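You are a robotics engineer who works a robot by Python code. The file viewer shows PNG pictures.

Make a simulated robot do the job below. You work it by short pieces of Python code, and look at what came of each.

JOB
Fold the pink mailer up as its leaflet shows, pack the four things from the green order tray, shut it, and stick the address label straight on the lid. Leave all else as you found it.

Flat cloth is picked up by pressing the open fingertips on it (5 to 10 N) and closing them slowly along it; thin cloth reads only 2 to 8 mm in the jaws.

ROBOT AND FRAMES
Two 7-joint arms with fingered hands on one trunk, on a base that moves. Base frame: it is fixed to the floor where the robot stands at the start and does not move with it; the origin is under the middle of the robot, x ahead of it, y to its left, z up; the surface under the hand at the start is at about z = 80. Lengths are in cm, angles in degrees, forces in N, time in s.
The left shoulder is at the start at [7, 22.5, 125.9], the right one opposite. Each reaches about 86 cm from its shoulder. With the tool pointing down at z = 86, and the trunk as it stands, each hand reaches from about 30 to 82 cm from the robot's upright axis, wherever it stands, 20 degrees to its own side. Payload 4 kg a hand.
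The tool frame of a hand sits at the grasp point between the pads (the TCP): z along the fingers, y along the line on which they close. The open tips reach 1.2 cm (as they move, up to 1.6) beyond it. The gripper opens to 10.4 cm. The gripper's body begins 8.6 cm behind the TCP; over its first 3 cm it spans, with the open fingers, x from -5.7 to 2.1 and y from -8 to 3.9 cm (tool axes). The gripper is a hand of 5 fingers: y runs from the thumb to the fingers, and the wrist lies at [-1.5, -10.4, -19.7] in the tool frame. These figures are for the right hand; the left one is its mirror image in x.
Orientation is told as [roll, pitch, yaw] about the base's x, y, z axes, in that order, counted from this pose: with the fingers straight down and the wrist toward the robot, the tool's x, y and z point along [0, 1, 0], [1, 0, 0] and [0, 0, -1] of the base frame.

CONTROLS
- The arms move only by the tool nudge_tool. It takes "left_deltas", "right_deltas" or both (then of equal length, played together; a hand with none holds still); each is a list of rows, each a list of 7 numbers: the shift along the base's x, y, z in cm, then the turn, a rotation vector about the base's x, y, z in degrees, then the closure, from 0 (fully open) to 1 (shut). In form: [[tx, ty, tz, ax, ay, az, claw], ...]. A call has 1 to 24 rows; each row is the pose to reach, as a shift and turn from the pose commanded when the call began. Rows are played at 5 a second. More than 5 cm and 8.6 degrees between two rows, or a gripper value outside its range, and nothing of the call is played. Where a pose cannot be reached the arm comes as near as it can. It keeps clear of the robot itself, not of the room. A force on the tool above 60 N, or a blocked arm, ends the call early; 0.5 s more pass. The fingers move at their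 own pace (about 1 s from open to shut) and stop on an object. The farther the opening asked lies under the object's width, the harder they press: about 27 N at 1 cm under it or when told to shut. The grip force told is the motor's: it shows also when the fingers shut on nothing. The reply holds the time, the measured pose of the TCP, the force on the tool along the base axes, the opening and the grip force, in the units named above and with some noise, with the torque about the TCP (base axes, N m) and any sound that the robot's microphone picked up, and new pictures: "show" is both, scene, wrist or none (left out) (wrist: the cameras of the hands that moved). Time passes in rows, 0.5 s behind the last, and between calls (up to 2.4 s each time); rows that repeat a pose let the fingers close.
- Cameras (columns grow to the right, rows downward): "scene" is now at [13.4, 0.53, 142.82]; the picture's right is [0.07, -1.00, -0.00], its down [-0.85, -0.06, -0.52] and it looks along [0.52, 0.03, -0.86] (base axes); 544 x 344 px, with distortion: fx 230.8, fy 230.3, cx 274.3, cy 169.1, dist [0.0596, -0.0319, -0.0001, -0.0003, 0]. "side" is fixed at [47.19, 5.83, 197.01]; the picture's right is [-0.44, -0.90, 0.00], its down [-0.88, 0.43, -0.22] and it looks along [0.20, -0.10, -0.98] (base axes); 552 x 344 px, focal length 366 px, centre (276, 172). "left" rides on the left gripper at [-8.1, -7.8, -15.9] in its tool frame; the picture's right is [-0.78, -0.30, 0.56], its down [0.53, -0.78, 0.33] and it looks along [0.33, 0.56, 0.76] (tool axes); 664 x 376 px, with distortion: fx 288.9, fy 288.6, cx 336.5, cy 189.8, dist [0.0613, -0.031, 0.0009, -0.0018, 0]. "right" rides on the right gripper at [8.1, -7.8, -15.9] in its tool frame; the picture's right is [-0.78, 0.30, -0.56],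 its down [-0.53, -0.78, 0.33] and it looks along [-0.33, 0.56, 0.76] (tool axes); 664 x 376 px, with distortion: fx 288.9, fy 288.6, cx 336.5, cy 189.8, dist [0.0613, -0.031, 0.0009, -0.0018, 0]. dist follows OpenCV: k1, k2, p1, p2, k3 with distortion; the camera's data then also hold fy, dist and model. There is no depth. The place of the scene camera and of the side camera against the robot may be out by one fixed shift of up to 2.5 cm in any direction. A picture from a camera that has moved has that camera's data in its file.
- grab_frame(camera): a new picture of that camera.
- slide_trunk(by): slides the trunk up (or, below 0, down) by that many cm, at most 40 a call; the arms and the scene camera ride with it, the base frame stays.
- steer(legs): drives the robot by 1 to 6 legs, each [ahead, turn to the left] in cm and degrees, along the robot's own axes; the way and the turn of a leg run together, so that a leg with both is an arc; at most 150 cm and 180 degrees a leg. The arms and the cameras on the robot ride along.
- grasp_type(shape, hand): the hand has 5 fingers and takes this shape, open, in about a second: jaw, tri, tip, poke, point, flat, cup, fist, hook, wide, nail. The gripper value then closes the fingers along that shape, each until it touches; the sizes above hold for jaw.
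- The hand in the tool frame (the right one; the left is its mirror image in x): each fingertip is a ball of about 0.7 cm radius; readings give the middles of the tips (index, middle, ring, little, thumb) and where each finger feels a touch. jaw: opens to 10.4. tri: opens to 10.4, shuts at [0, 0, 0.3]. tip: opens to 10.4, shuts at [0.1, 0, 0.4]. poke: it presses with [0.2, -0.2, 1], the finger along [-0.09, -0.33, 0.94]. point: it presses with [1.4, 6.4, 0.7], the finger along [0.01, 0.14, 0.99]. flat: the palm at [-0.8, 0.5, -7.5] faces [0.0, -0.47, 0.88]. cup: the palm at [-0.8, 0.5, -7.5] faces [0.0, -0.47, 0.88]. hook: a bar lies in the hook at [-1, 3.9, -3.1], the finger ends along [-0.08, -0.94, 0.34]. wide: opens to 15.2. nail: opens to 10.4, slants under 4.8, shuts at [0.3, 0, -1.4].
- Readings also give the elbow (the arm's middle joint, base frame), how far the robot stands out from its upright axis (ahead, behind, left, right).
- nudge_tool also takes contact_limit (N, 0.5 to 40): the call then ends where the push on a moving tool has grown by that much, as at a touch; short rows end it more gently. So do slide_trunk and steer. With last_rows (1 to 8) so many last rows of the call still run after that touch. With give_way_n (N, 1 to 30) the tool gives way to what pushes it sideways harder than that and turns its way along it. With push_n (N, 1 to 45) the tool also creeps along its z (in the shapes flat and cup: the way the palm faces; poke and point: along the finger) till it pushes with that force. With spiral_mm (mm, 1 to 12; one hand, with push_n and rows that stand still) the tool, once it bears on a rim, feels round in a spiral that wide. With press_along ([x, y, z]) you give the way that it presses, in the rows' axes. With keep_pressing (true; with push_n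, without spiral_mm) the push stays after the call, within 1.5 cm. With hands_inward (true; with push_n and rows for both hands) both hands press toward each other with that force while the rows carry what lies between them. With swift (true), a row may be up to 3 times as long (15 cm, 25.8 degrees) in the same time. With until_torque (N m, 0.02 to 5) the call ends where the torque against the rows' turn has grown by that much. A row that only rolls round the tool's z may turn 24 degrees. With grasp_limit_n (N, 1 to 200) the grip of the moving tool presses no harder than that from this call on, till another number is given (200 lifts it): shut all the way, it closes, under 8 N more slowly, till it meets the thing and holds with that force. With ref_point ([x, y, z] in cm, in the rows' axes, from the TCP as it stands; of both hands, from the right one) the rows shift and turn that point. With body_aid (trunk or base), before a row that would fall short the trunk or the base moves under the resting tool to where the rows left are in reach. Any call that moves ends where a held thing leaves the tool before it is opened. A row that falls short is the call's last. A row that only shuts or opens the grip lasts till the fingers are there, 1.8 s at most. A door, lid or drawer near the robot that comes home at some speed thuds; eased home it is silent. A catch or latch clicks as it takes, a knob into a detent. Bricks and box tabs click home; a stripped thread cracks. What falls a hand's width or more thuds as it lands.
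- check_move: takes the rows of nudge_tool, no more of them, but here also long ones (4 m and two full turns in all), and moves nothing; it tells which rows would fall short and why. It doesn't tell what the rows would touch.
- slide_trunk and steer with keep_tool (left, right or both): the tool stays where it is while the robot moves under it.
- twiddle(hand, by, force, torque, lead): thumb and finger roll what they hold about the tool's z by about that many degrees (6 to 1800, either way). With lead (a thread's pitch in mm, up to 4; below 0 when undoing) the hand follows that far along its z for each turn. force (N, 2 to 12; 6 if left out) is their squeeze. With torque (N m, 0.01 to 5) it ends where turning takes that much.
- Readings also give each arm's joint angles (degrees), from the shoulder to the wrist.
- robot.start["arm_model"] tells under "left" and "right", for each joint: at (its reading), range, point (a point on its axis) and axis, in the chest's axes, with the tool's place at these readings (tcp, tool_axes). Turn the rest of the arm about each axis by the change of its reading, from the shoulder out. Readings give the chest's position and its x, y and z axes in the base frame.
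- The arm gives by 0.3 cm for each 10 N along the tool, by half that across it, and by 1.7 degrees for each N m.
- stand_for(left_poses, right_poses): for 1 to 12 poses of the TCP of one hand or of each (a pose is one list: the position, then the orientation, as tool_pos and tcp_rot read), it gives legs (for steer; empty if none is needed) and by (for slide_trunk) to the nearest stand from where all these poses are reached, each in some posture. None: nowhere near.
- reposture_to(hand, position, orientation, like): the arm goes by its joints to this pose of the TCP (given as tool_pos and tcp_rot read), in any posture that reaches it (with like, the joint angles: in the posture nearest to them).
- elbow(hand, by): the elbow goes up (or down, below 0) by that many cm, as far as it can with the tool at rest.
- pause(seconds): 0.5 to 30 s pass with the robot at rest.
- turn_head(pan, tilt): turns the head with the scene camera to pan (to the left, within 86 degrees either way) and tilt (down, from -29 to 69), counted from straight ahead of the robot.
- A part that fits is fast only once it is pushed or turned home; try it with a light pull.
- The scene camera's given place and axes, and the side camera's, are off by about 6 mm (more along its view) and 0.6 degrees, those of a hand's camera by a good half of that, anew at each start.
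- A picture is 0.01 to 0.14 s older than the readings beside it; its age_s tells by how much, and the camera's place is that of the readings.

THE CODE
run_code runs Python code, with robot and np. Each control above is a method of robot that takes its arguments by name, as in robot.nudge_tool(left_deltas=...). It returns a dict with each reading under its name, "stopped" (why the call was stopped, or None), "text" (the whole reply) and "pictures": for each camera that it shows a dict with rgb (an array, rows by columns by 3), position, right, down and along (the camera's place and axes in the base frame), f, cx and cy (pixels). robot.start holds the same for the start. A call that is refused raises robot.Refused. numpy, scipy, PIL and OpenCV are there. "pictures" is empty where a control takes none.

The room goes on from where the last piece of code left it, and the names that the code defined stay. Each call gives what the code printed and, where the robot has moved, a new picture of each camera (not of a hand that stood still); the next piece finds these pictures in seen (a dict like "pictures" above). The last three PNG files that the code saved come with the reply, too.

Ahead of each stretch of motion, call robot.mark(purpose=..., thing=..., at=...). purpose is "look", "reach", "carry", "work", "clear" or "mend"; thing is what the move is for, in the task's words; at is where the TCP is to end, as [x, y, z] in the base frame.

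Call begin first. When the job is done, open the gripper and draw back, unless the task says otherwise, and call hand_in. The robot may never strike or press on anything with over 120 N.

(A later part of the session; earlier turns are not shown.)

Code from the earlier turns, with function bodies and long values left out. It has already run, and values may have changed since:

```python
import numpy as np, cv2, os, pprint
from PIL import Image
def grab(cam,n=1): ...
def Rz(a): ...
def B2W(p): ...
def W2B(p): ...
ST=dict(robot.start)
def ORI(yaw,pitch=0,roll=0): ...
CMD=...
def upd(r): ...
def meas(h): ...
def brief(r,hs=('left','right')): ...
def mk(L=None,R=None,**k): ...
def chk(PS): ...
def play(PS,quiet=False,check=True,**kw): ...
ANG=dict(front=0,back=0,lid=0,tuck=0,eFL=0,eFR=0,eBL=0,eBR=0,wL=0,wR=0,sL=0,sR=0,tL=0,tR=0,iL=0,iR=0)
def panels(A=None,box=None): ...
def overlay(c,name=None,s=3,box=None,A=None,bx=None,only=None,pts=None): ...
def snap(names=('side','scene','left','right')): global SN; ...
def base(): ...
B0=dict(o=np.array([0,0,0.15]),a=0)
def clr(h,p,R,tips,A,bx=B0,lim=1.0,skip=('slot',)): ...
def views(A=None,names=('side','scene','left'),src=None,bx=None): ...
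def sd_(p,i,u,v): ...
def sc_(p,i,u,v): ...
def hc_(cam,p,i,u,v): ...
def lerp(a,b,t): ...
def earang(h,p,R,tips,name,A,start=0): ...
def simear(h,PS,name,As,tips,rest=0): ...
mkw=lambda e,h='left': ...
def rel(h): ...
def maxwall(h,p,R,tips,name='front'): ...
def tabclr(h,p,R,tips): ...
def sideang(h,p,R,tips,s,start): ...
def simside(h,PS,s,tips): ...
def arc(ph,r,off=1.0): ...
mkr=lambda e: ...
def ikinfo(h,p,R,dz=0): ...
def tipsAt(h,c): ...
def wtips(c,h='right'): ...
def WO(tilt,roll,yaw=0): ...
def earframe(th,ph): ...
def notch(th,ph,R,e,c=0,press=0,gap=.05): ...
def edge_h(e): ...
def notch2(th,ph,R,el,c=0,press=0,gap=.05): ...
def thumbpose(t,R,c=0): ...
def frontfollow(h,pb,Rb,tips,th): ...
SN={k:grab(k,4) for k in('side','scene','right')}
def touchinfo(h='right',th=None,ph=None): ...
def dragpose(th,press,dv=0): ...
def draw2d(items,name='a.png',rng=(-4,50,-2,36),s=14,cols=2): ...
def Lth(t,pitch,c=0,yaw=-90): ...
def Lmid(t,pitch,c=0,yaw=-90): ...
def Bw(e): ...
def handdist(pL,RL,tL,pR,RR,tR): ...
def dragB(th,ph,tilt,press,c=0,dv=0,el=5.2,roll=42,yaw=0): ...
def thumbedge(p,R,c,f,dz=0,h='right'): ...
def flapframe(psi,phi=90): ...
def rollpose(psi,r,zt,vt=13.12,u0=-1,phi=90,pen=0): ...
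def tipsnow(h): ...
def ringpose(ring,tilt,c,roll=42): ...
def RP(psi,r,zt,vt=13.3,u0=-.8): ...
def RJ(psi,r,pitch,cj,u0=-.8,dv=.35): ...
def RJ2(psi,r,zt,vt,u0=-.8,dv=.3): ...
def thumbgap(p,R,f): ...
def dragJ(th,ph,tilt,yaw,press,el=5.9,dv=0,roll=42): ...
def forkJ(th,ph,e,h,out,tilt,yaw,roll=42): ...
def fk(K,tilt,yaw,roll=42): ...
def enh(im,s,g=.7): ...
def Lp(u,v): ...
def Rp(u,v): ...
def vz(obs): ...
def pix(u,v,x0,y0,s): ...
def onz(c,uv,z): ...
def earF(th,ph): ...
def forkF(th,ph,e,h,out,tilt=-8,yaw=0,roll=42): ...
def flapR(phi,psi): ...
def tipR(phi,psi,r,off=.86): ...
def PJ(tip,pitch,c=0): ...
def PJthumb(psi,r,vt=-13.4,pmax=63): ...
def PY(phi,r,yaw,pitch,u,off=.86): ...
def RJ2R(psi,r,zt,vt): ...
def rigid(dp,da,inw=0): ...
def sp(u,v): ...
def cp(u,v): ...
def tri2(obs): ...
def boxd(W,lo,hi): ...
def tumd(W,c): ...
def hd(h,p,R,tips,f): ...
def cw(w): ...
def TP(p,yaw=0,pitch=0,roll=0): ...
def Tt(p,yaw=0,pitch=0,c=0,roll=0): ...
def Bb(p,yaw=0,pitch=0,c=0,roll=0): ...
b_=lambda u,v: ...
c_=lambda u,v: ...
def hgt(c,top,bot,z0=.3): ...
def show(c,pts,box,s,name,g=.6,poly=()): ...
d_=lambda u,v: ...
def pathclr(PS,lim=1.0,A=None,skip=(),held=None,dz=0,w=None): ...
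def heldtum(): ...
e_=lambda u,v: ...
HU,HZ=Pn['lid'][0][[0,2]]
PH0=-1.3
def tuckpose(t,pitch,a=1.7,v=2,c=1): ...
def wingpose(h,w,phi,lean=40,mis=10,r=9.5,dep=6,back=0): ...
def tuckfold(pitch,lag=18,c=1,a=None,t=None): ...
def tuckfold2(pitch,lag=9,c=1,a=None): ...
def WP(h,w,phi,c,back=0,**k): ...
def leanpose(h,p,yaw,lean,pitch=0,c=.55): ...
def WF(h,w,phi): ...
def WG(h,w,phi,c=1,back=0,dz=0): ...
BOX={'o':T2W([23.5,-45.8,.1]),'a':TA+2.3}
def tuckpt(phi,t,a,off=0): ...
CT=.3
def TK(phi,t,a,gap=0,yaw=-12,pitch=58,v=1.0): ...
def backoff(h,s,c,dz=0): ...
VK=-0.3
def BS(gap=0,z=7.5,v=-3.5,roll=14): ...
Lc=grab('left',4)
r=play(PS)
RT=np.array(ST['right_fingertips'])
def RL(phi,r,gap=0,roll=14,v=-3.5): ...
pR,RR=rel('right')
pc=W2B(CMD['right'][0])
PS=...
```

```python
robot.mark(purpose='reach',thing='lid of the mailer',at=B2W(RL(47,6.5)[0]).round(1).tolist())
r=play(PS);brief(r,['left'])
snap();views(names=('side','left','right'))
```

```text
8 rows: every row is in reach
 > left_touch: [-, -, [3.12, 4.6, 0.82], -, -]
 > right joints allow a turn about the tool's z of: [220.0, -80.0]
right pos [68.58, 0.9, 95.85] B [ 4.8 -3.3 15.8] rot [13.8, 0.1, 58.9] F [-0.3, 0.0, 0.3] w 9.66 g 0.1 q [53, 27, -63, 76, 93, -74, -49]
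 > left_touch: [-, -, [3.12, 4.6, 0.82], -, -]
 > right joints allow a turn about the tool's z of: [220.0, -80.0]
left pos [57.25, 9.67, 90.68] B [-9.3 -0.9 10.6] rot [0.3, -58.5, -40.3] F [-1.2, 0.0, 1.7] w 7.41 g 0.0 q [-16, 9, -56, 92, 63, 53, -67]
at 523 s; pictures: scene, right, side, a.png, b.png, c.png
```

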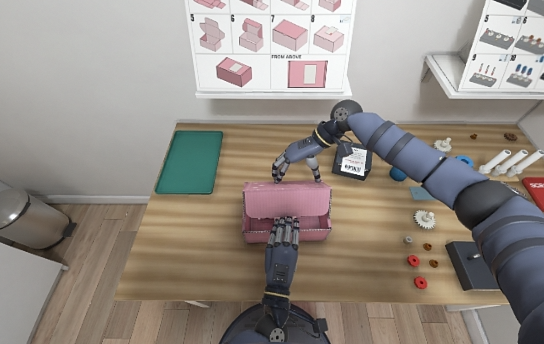

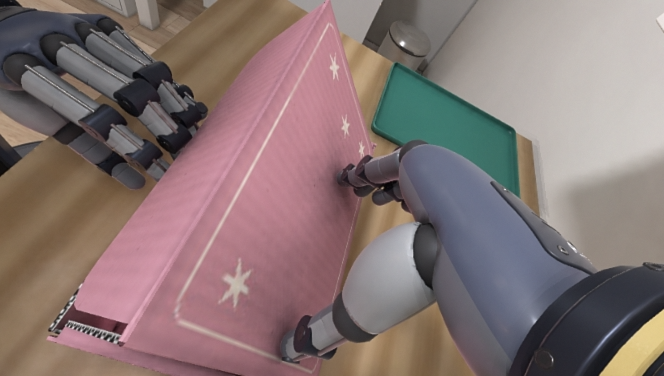

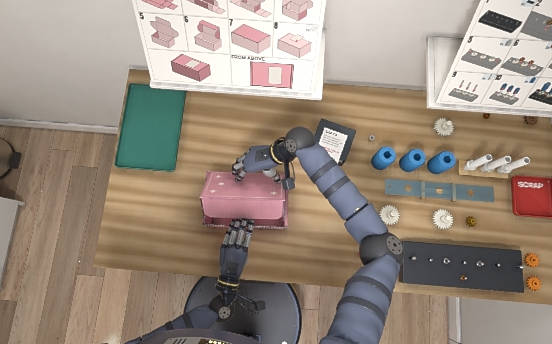

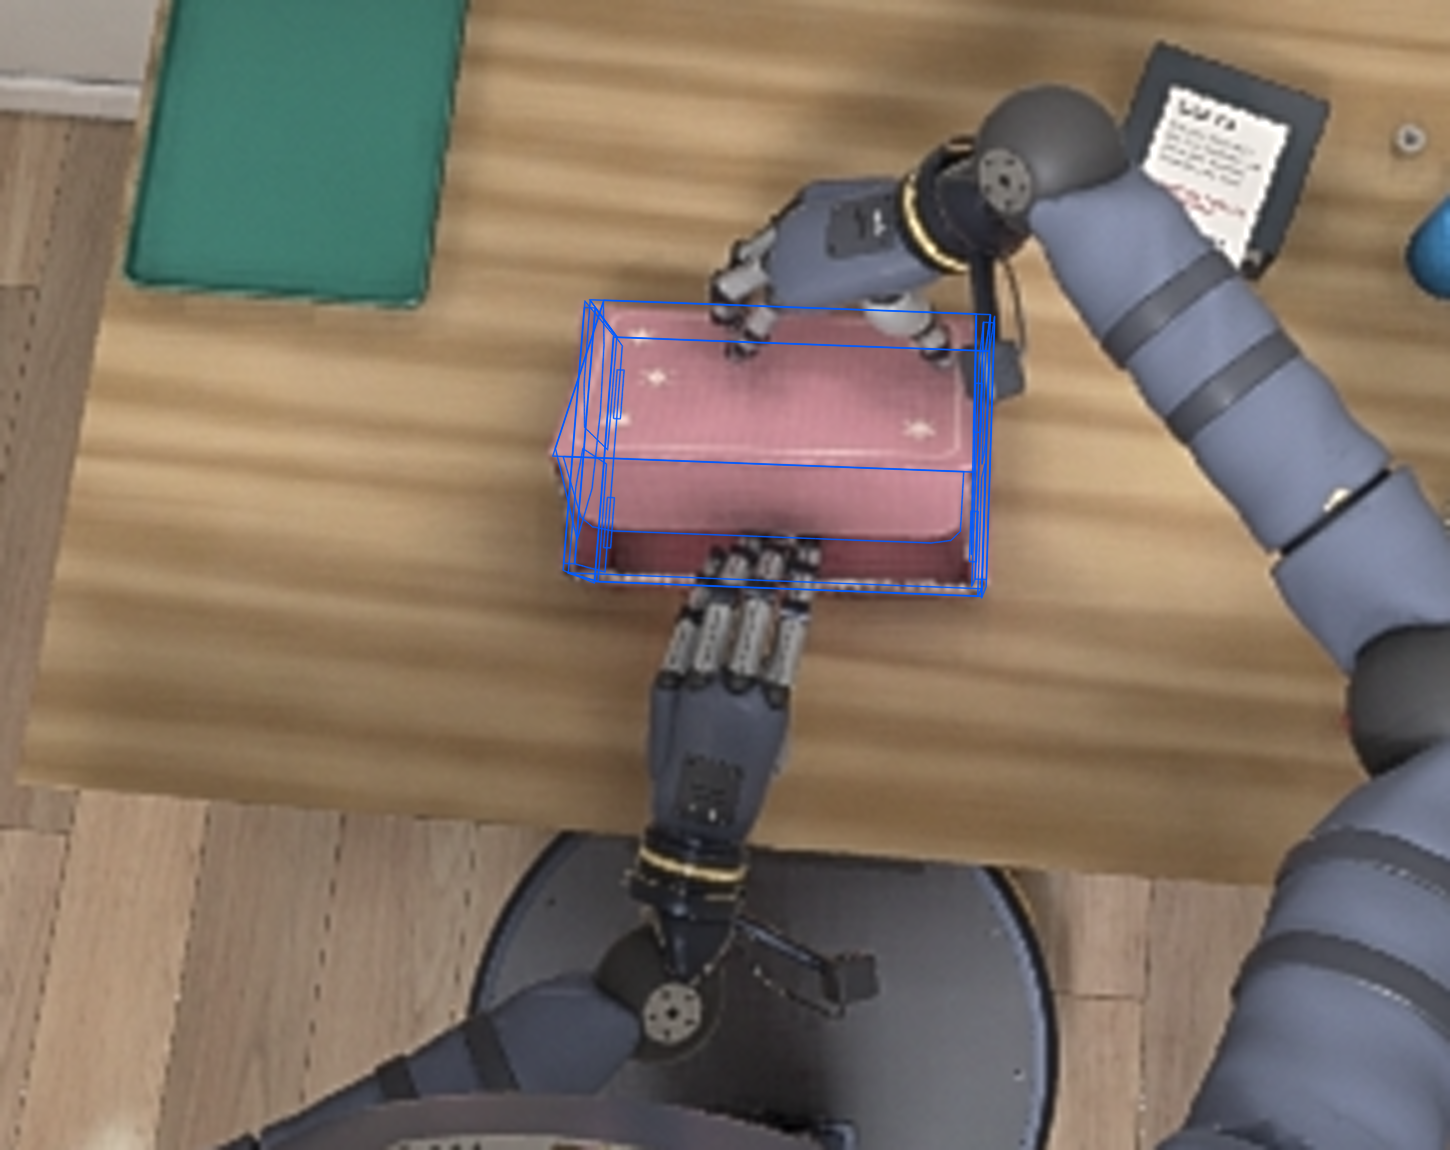

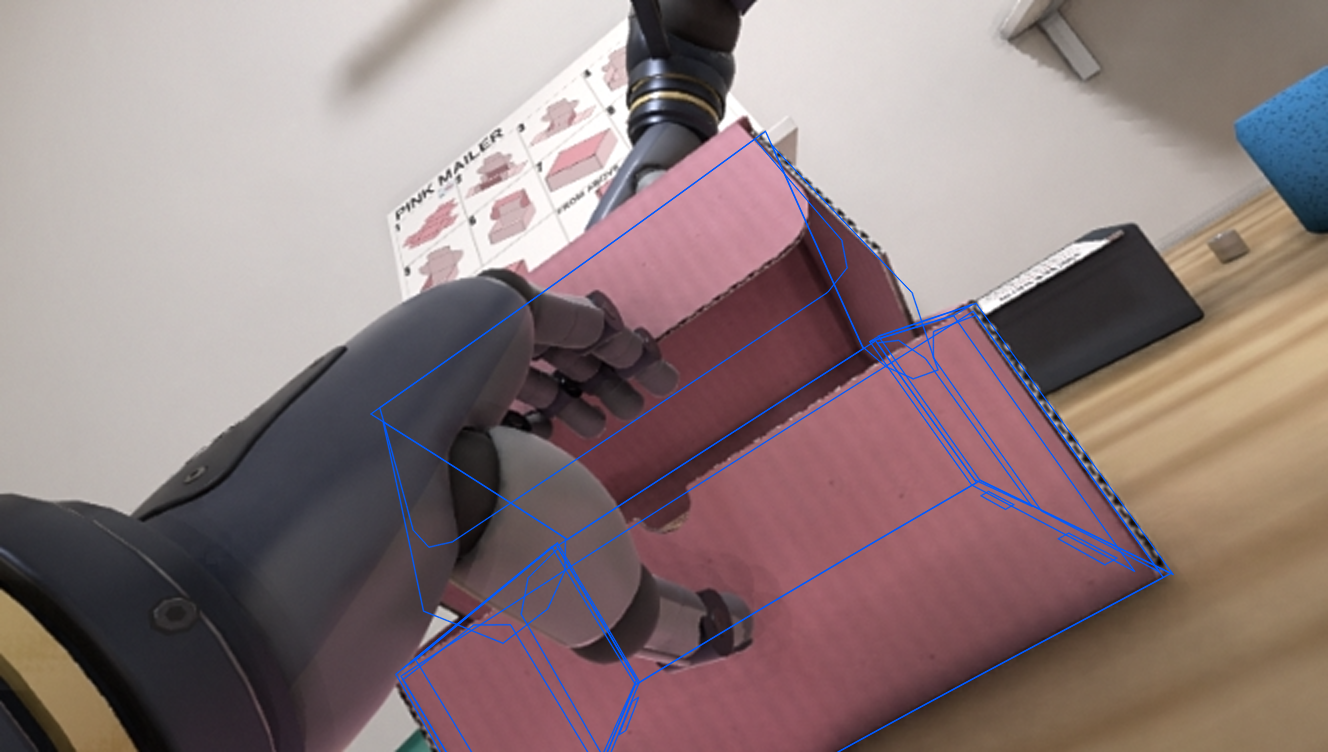

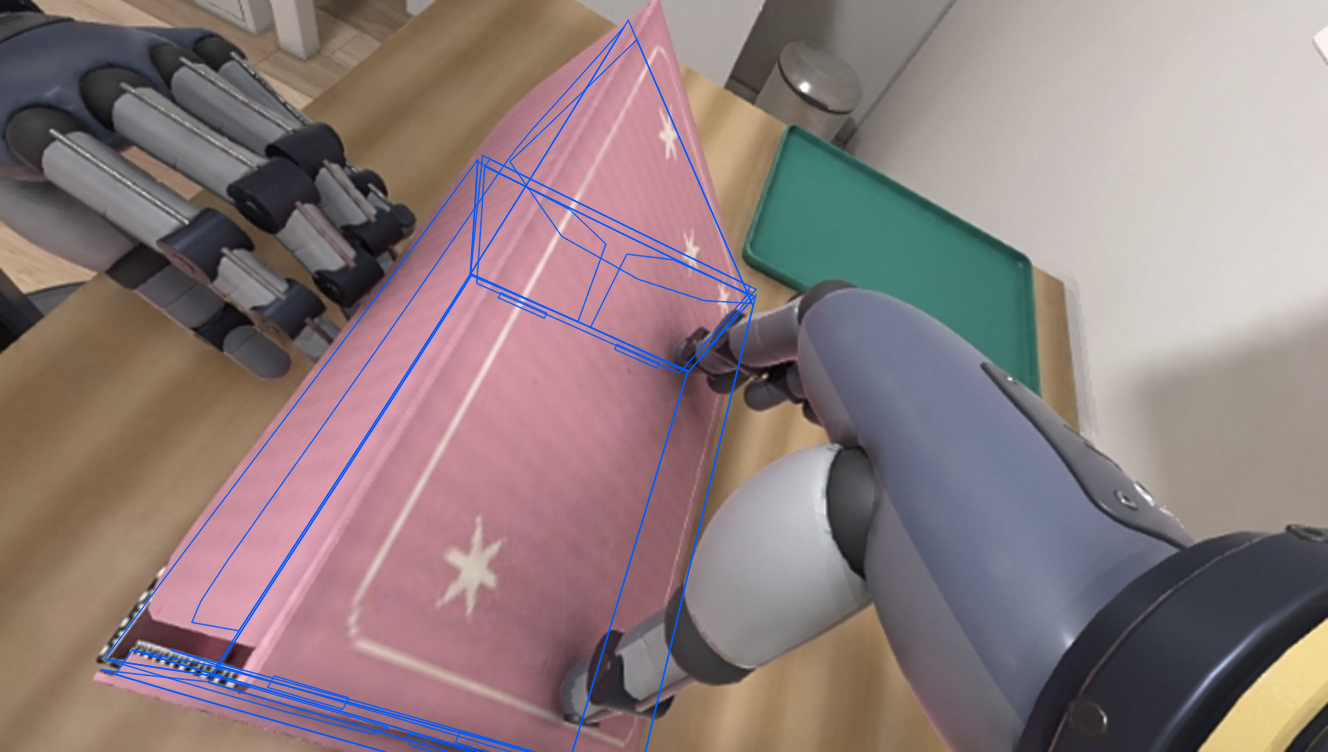

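```python
snap()
Image.fromarray(enh(SN['left']['rgb'][40:260,230:480],5,.7)).save('a.png')
Image.fromarray(enh(SN['right']['rgb'][60:350,30:330],4,.8)).save('b.png')
overlay(SN['left'],'c.png',s=2,A={'lid':46,'tuck':95})
```

```text
at 526 s; pictures: a.png, b.png, c.png
```

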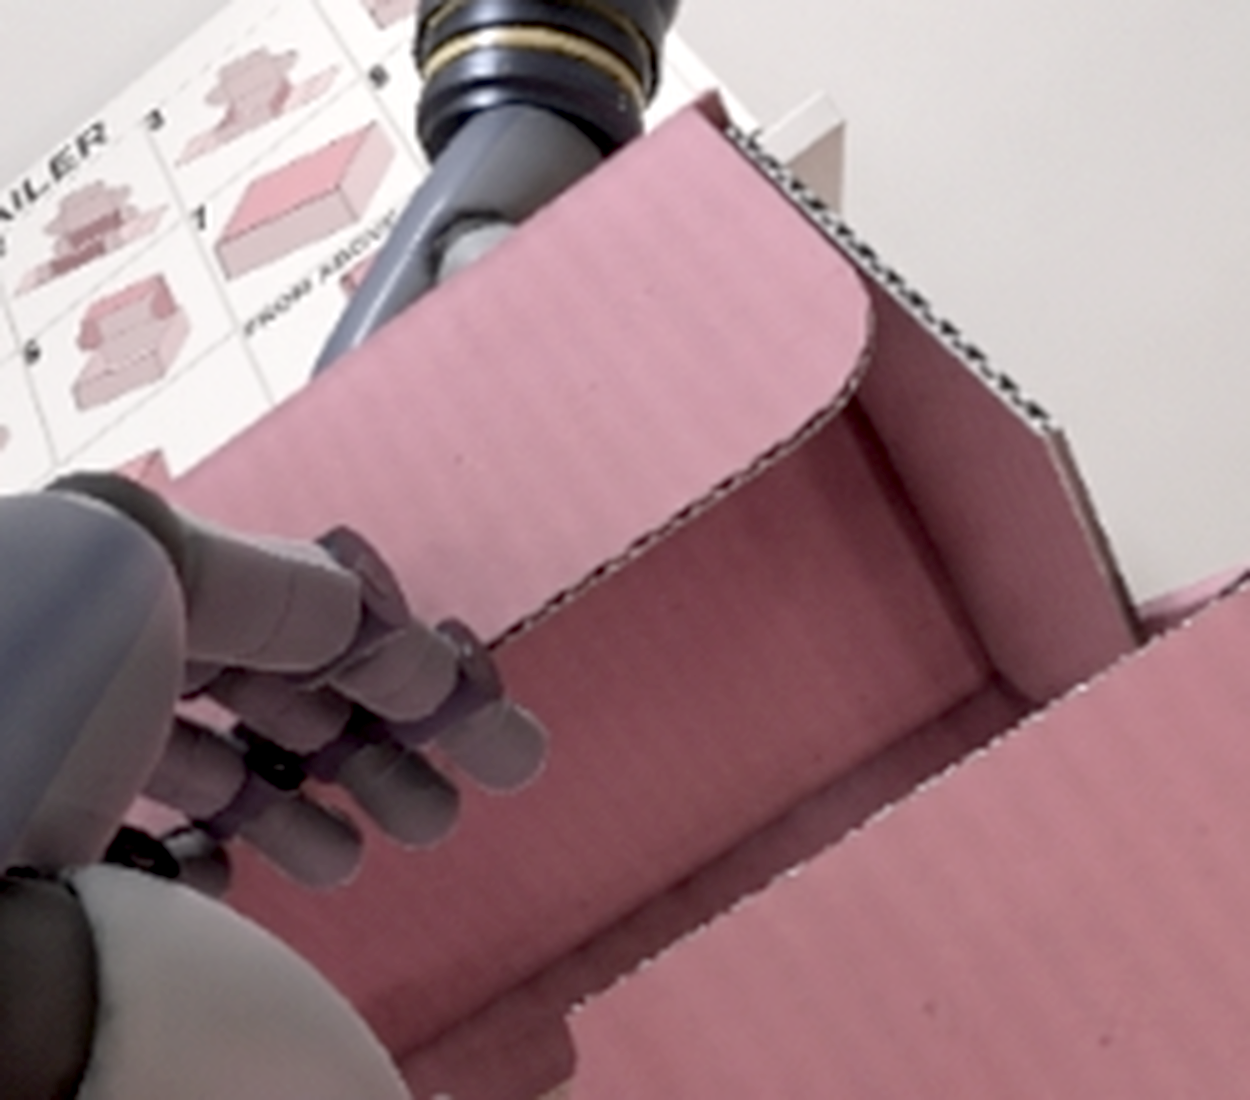

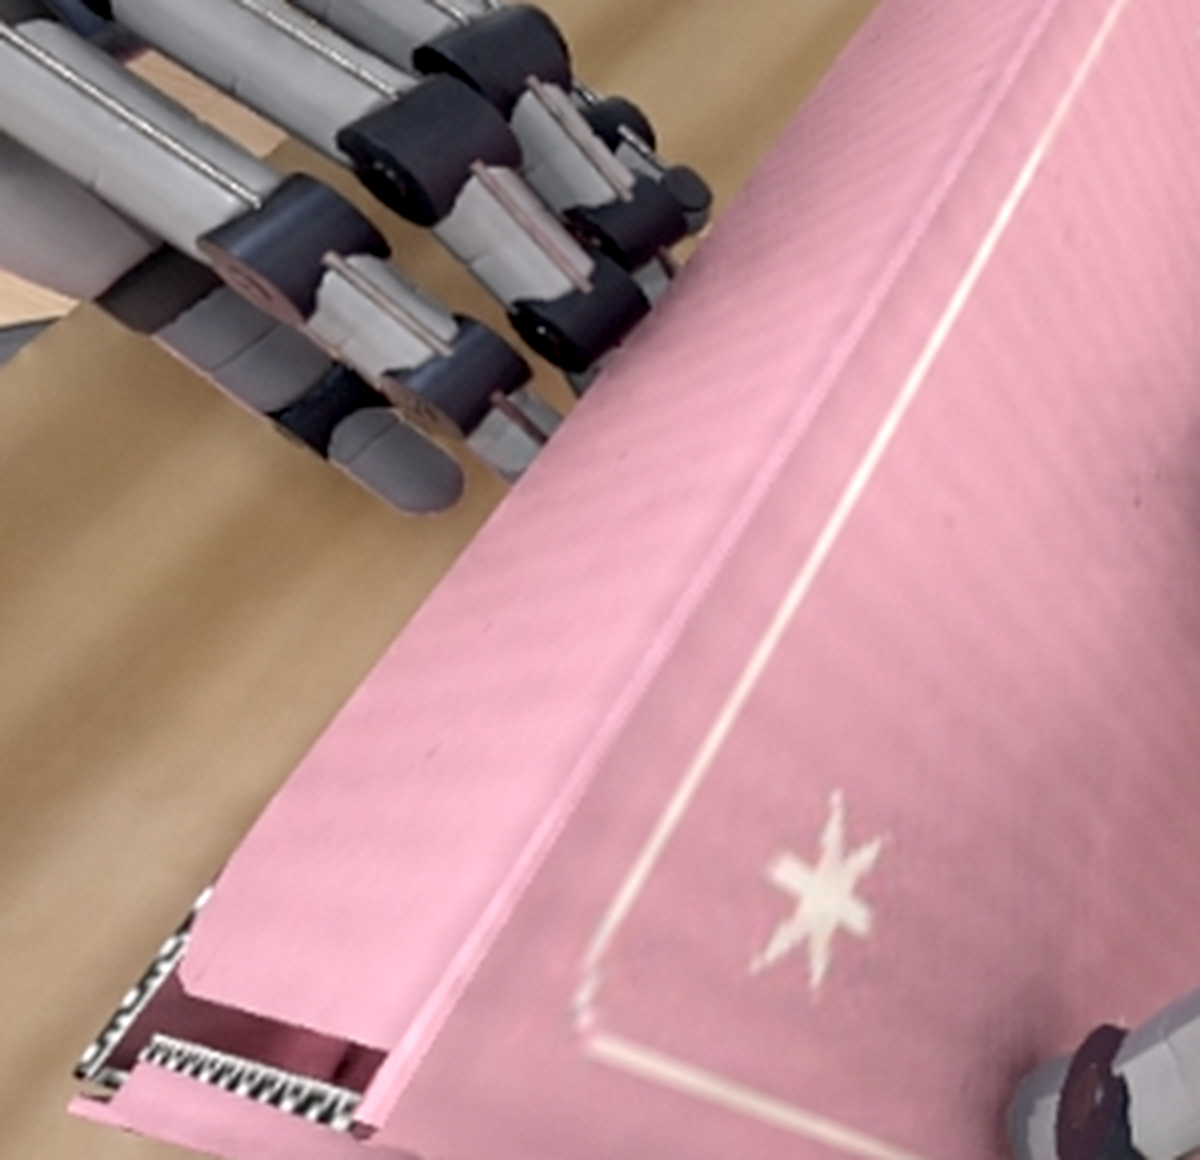

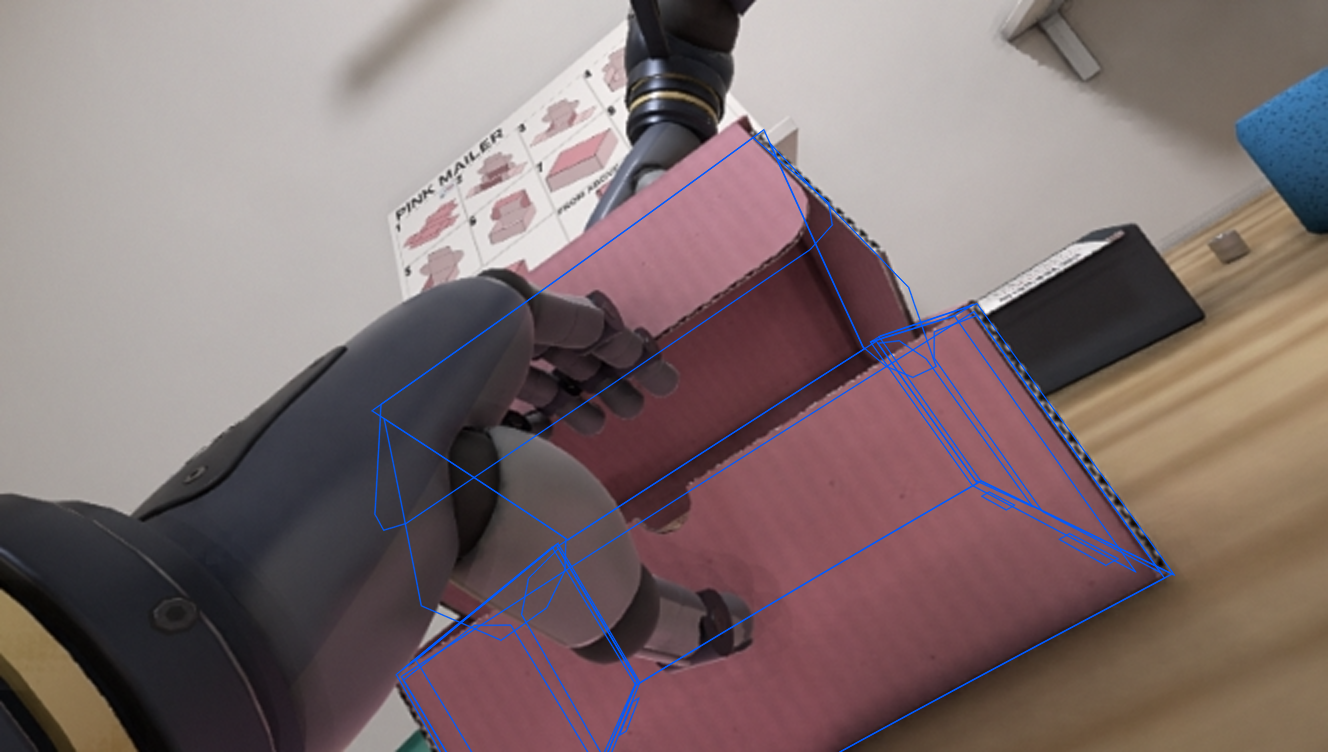

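```python
pl=W2B(CMD['left'][0]);RLk=ORI(-12,58)
way=[(pl+[-3.2,0,-.2],RLk,CT),(pl+[-6.2,0,.9],RLk,CT),(pl+[-7.3,0,4.5],RLk,CT),TK(49,52,7.6,gap=2.2,v=VK),TK(49,52,5.7,gap=1.0,v=VK)]
PS=mk(L=Bw(way),v=2.2)
pathclr({'left':PS['left'][3:]},1.5,A={'lid':48,'tuck':55})
robot.mark(purpose='mend',thing='tuck flap of the mailer',at=B2W(way[-1][0]).round(1).tolist())
r=play(PS)
snap();views({'lid':47,'tuck':52},names=('side','left','right'))
```

```text
left 7 {'tuck': (1.0, 'middle', 6)}
10 rows: every row is in reach
 > right_touch: [-, -, -, -, [0.44, -6.18, 0.89]]
 > left joints allow a turn about the tool's z of: [40.0, -50.0]
left pos [55.0, 10.82, 97.96] B [-11.8  -0.9  17.9] rot [0.2, -58.4, -40.2] F [-0.5, 0.3, -1.0] w 7.46 g 0.1 q [-24, 10, -56, 108, 66, 47, -81]
at 529 s; pictures: scene, right, left, side, a.png, b.png, c.png
```

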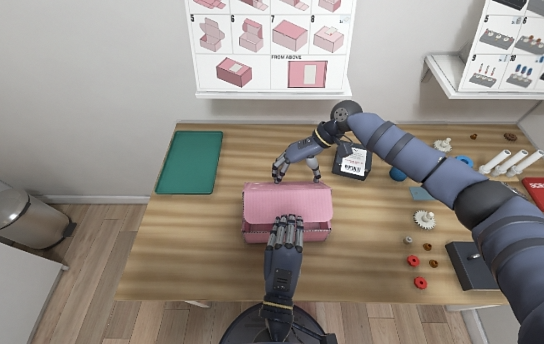

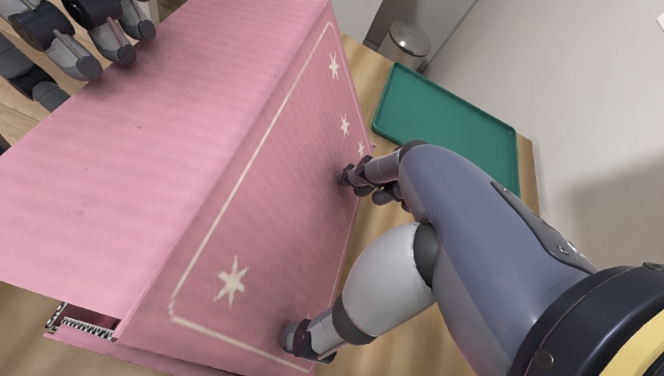

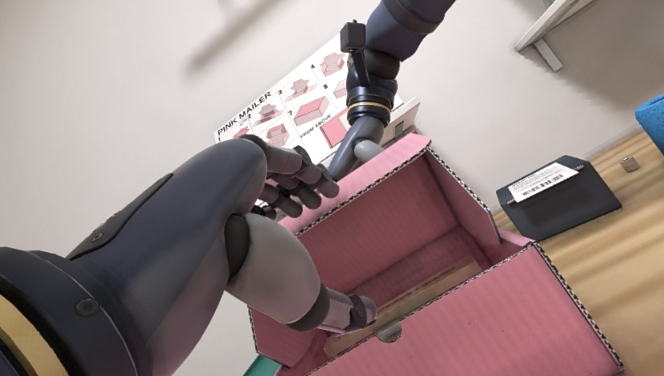

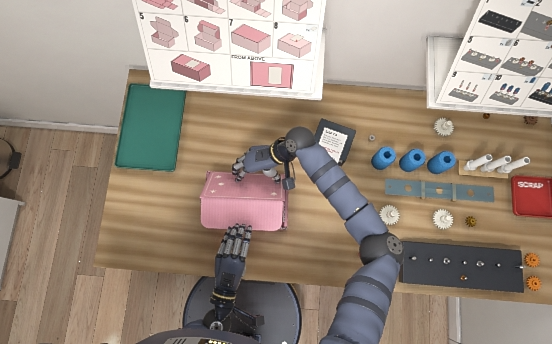

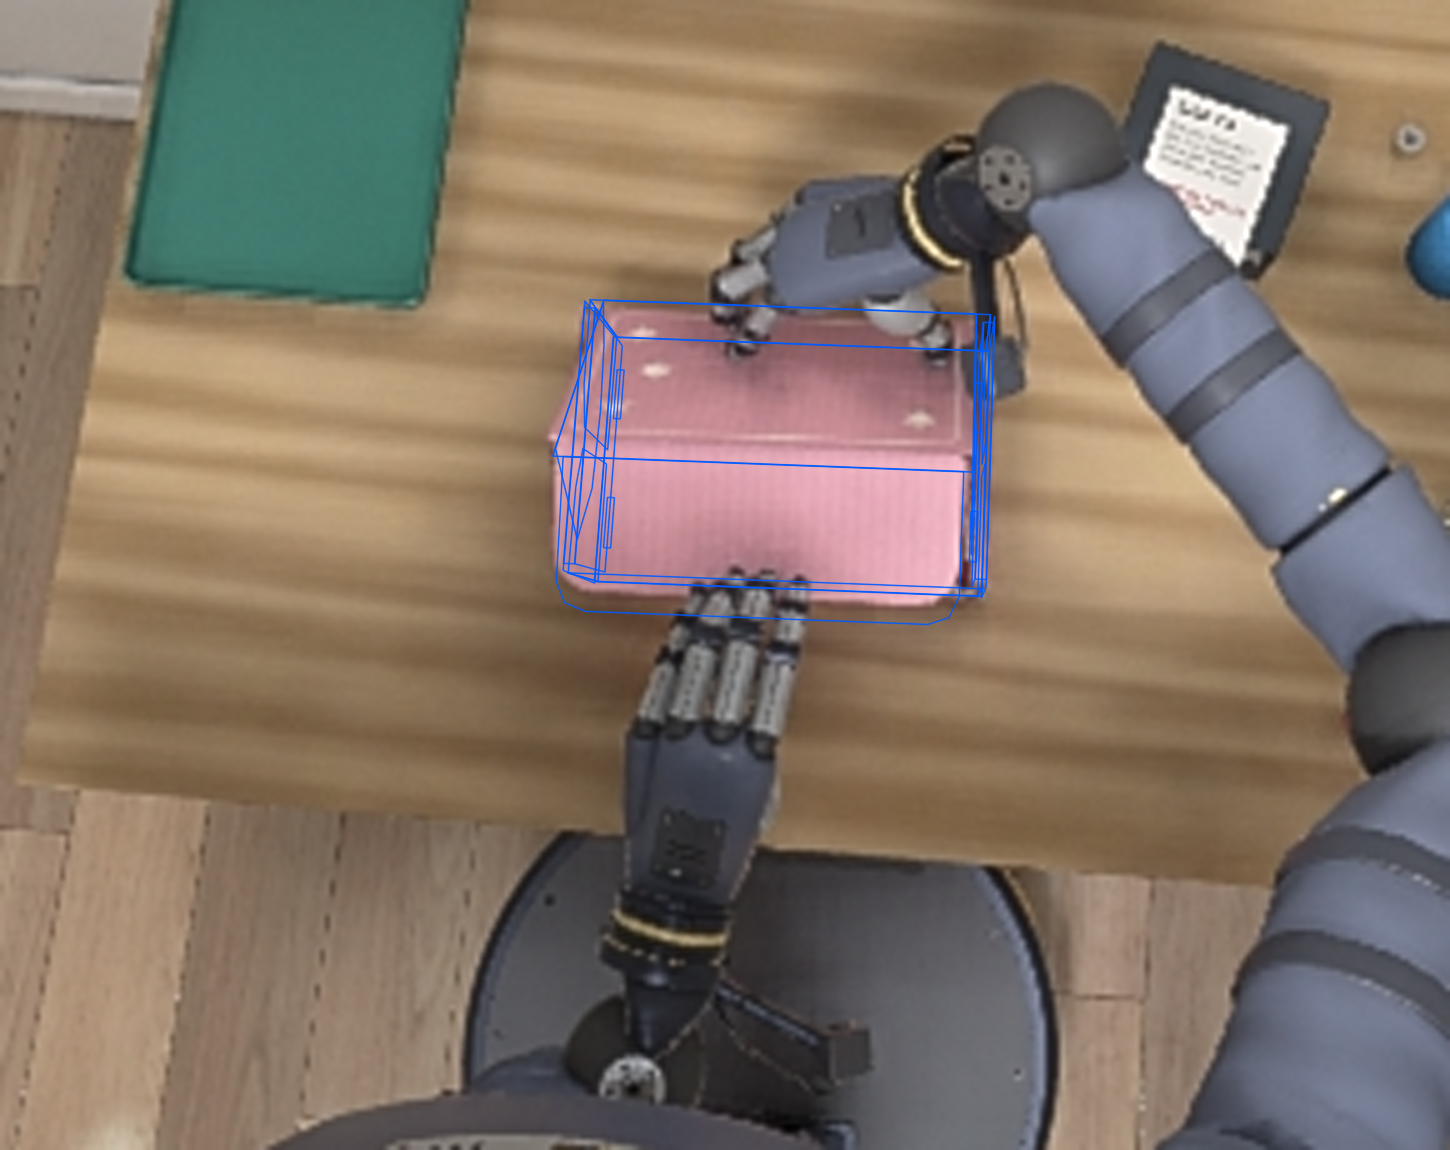

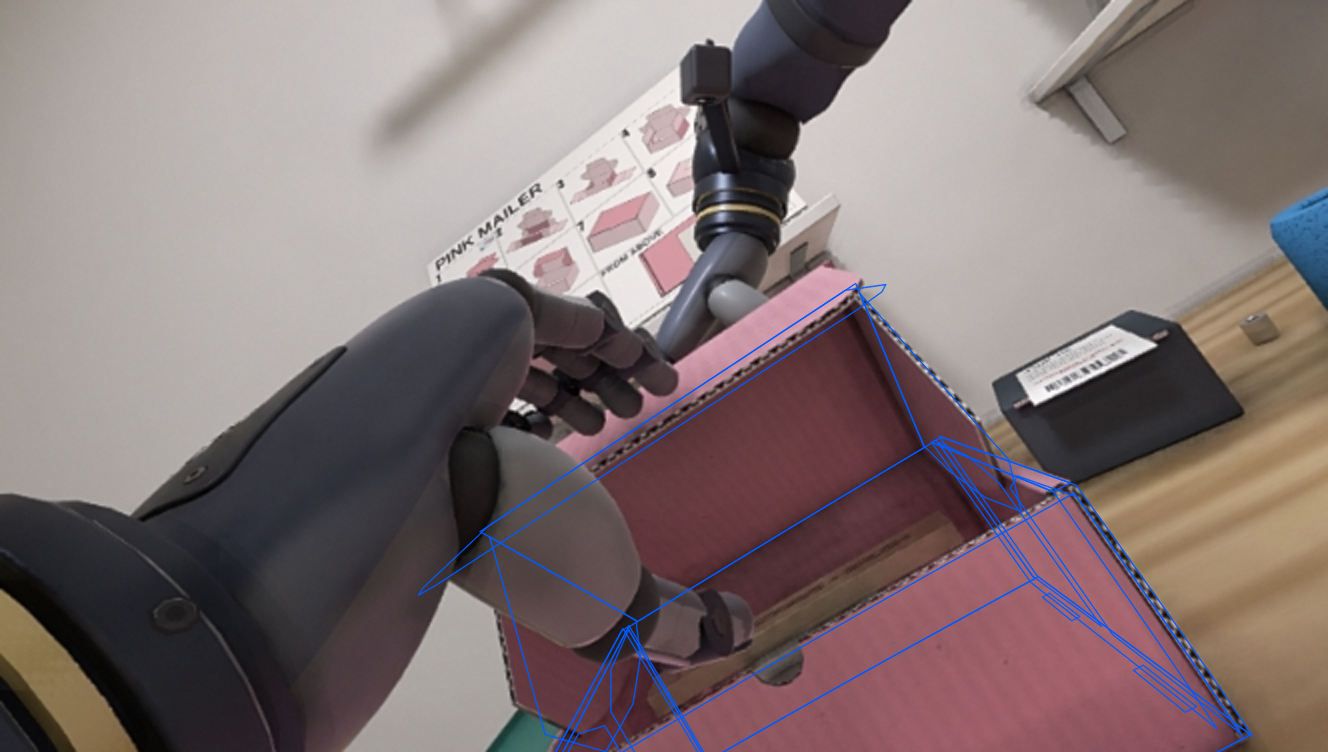

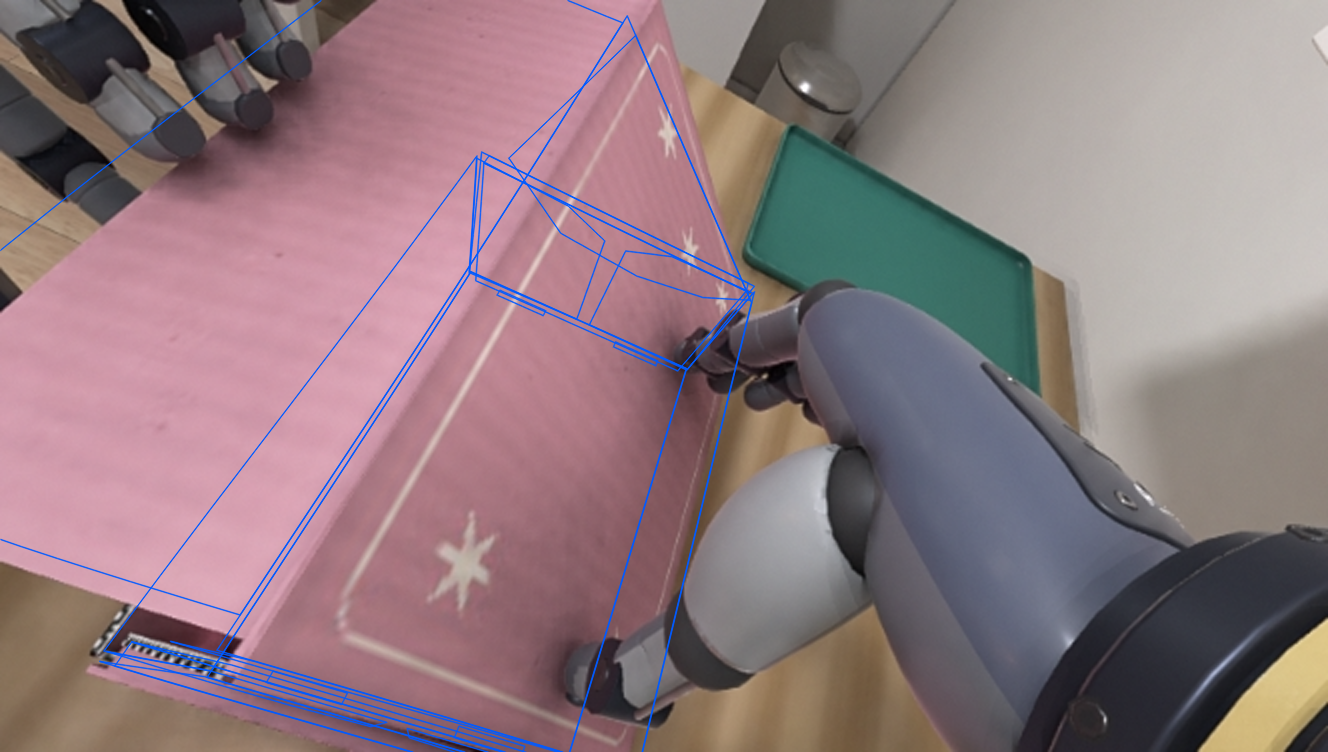

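```python
import inspect
ANG['lid']=43;ANG['tuck']=55
snap();views()
for h in ('left','right'):
    p,R=meas(h);print(h,W2B(CMD[h][0]).round(2),W2B(p).round(2),CMD[h][2])
print(tipsAt('left',CT));print(RT)
```

```text
left [-11.8   -0.78  17.93] [-11.84  -0.95  17.86] 0.3
right [ 4.63 -3.5  15.64] [ 4.85 -3.31 15.8 ] 0.0
[[-0.6   4.05  0.26]
 [ 1.03  4.24  0.36]
 [ 2.76  4.3  -0.01]
 [ 4.2   4.2  -1.71]
 [ 0.04 -4.13  0.13]]
[[ 0.55  5.74  0.28]
 [-1.06  5.86  0.43]
 [-2.85  6.03 -0.03]
 [-4.28  5.6  -1.8 ]
 [ 0.14 -5.57  0.1 ]]
at 531 s; pictures: a.png, b.png, c.png
```

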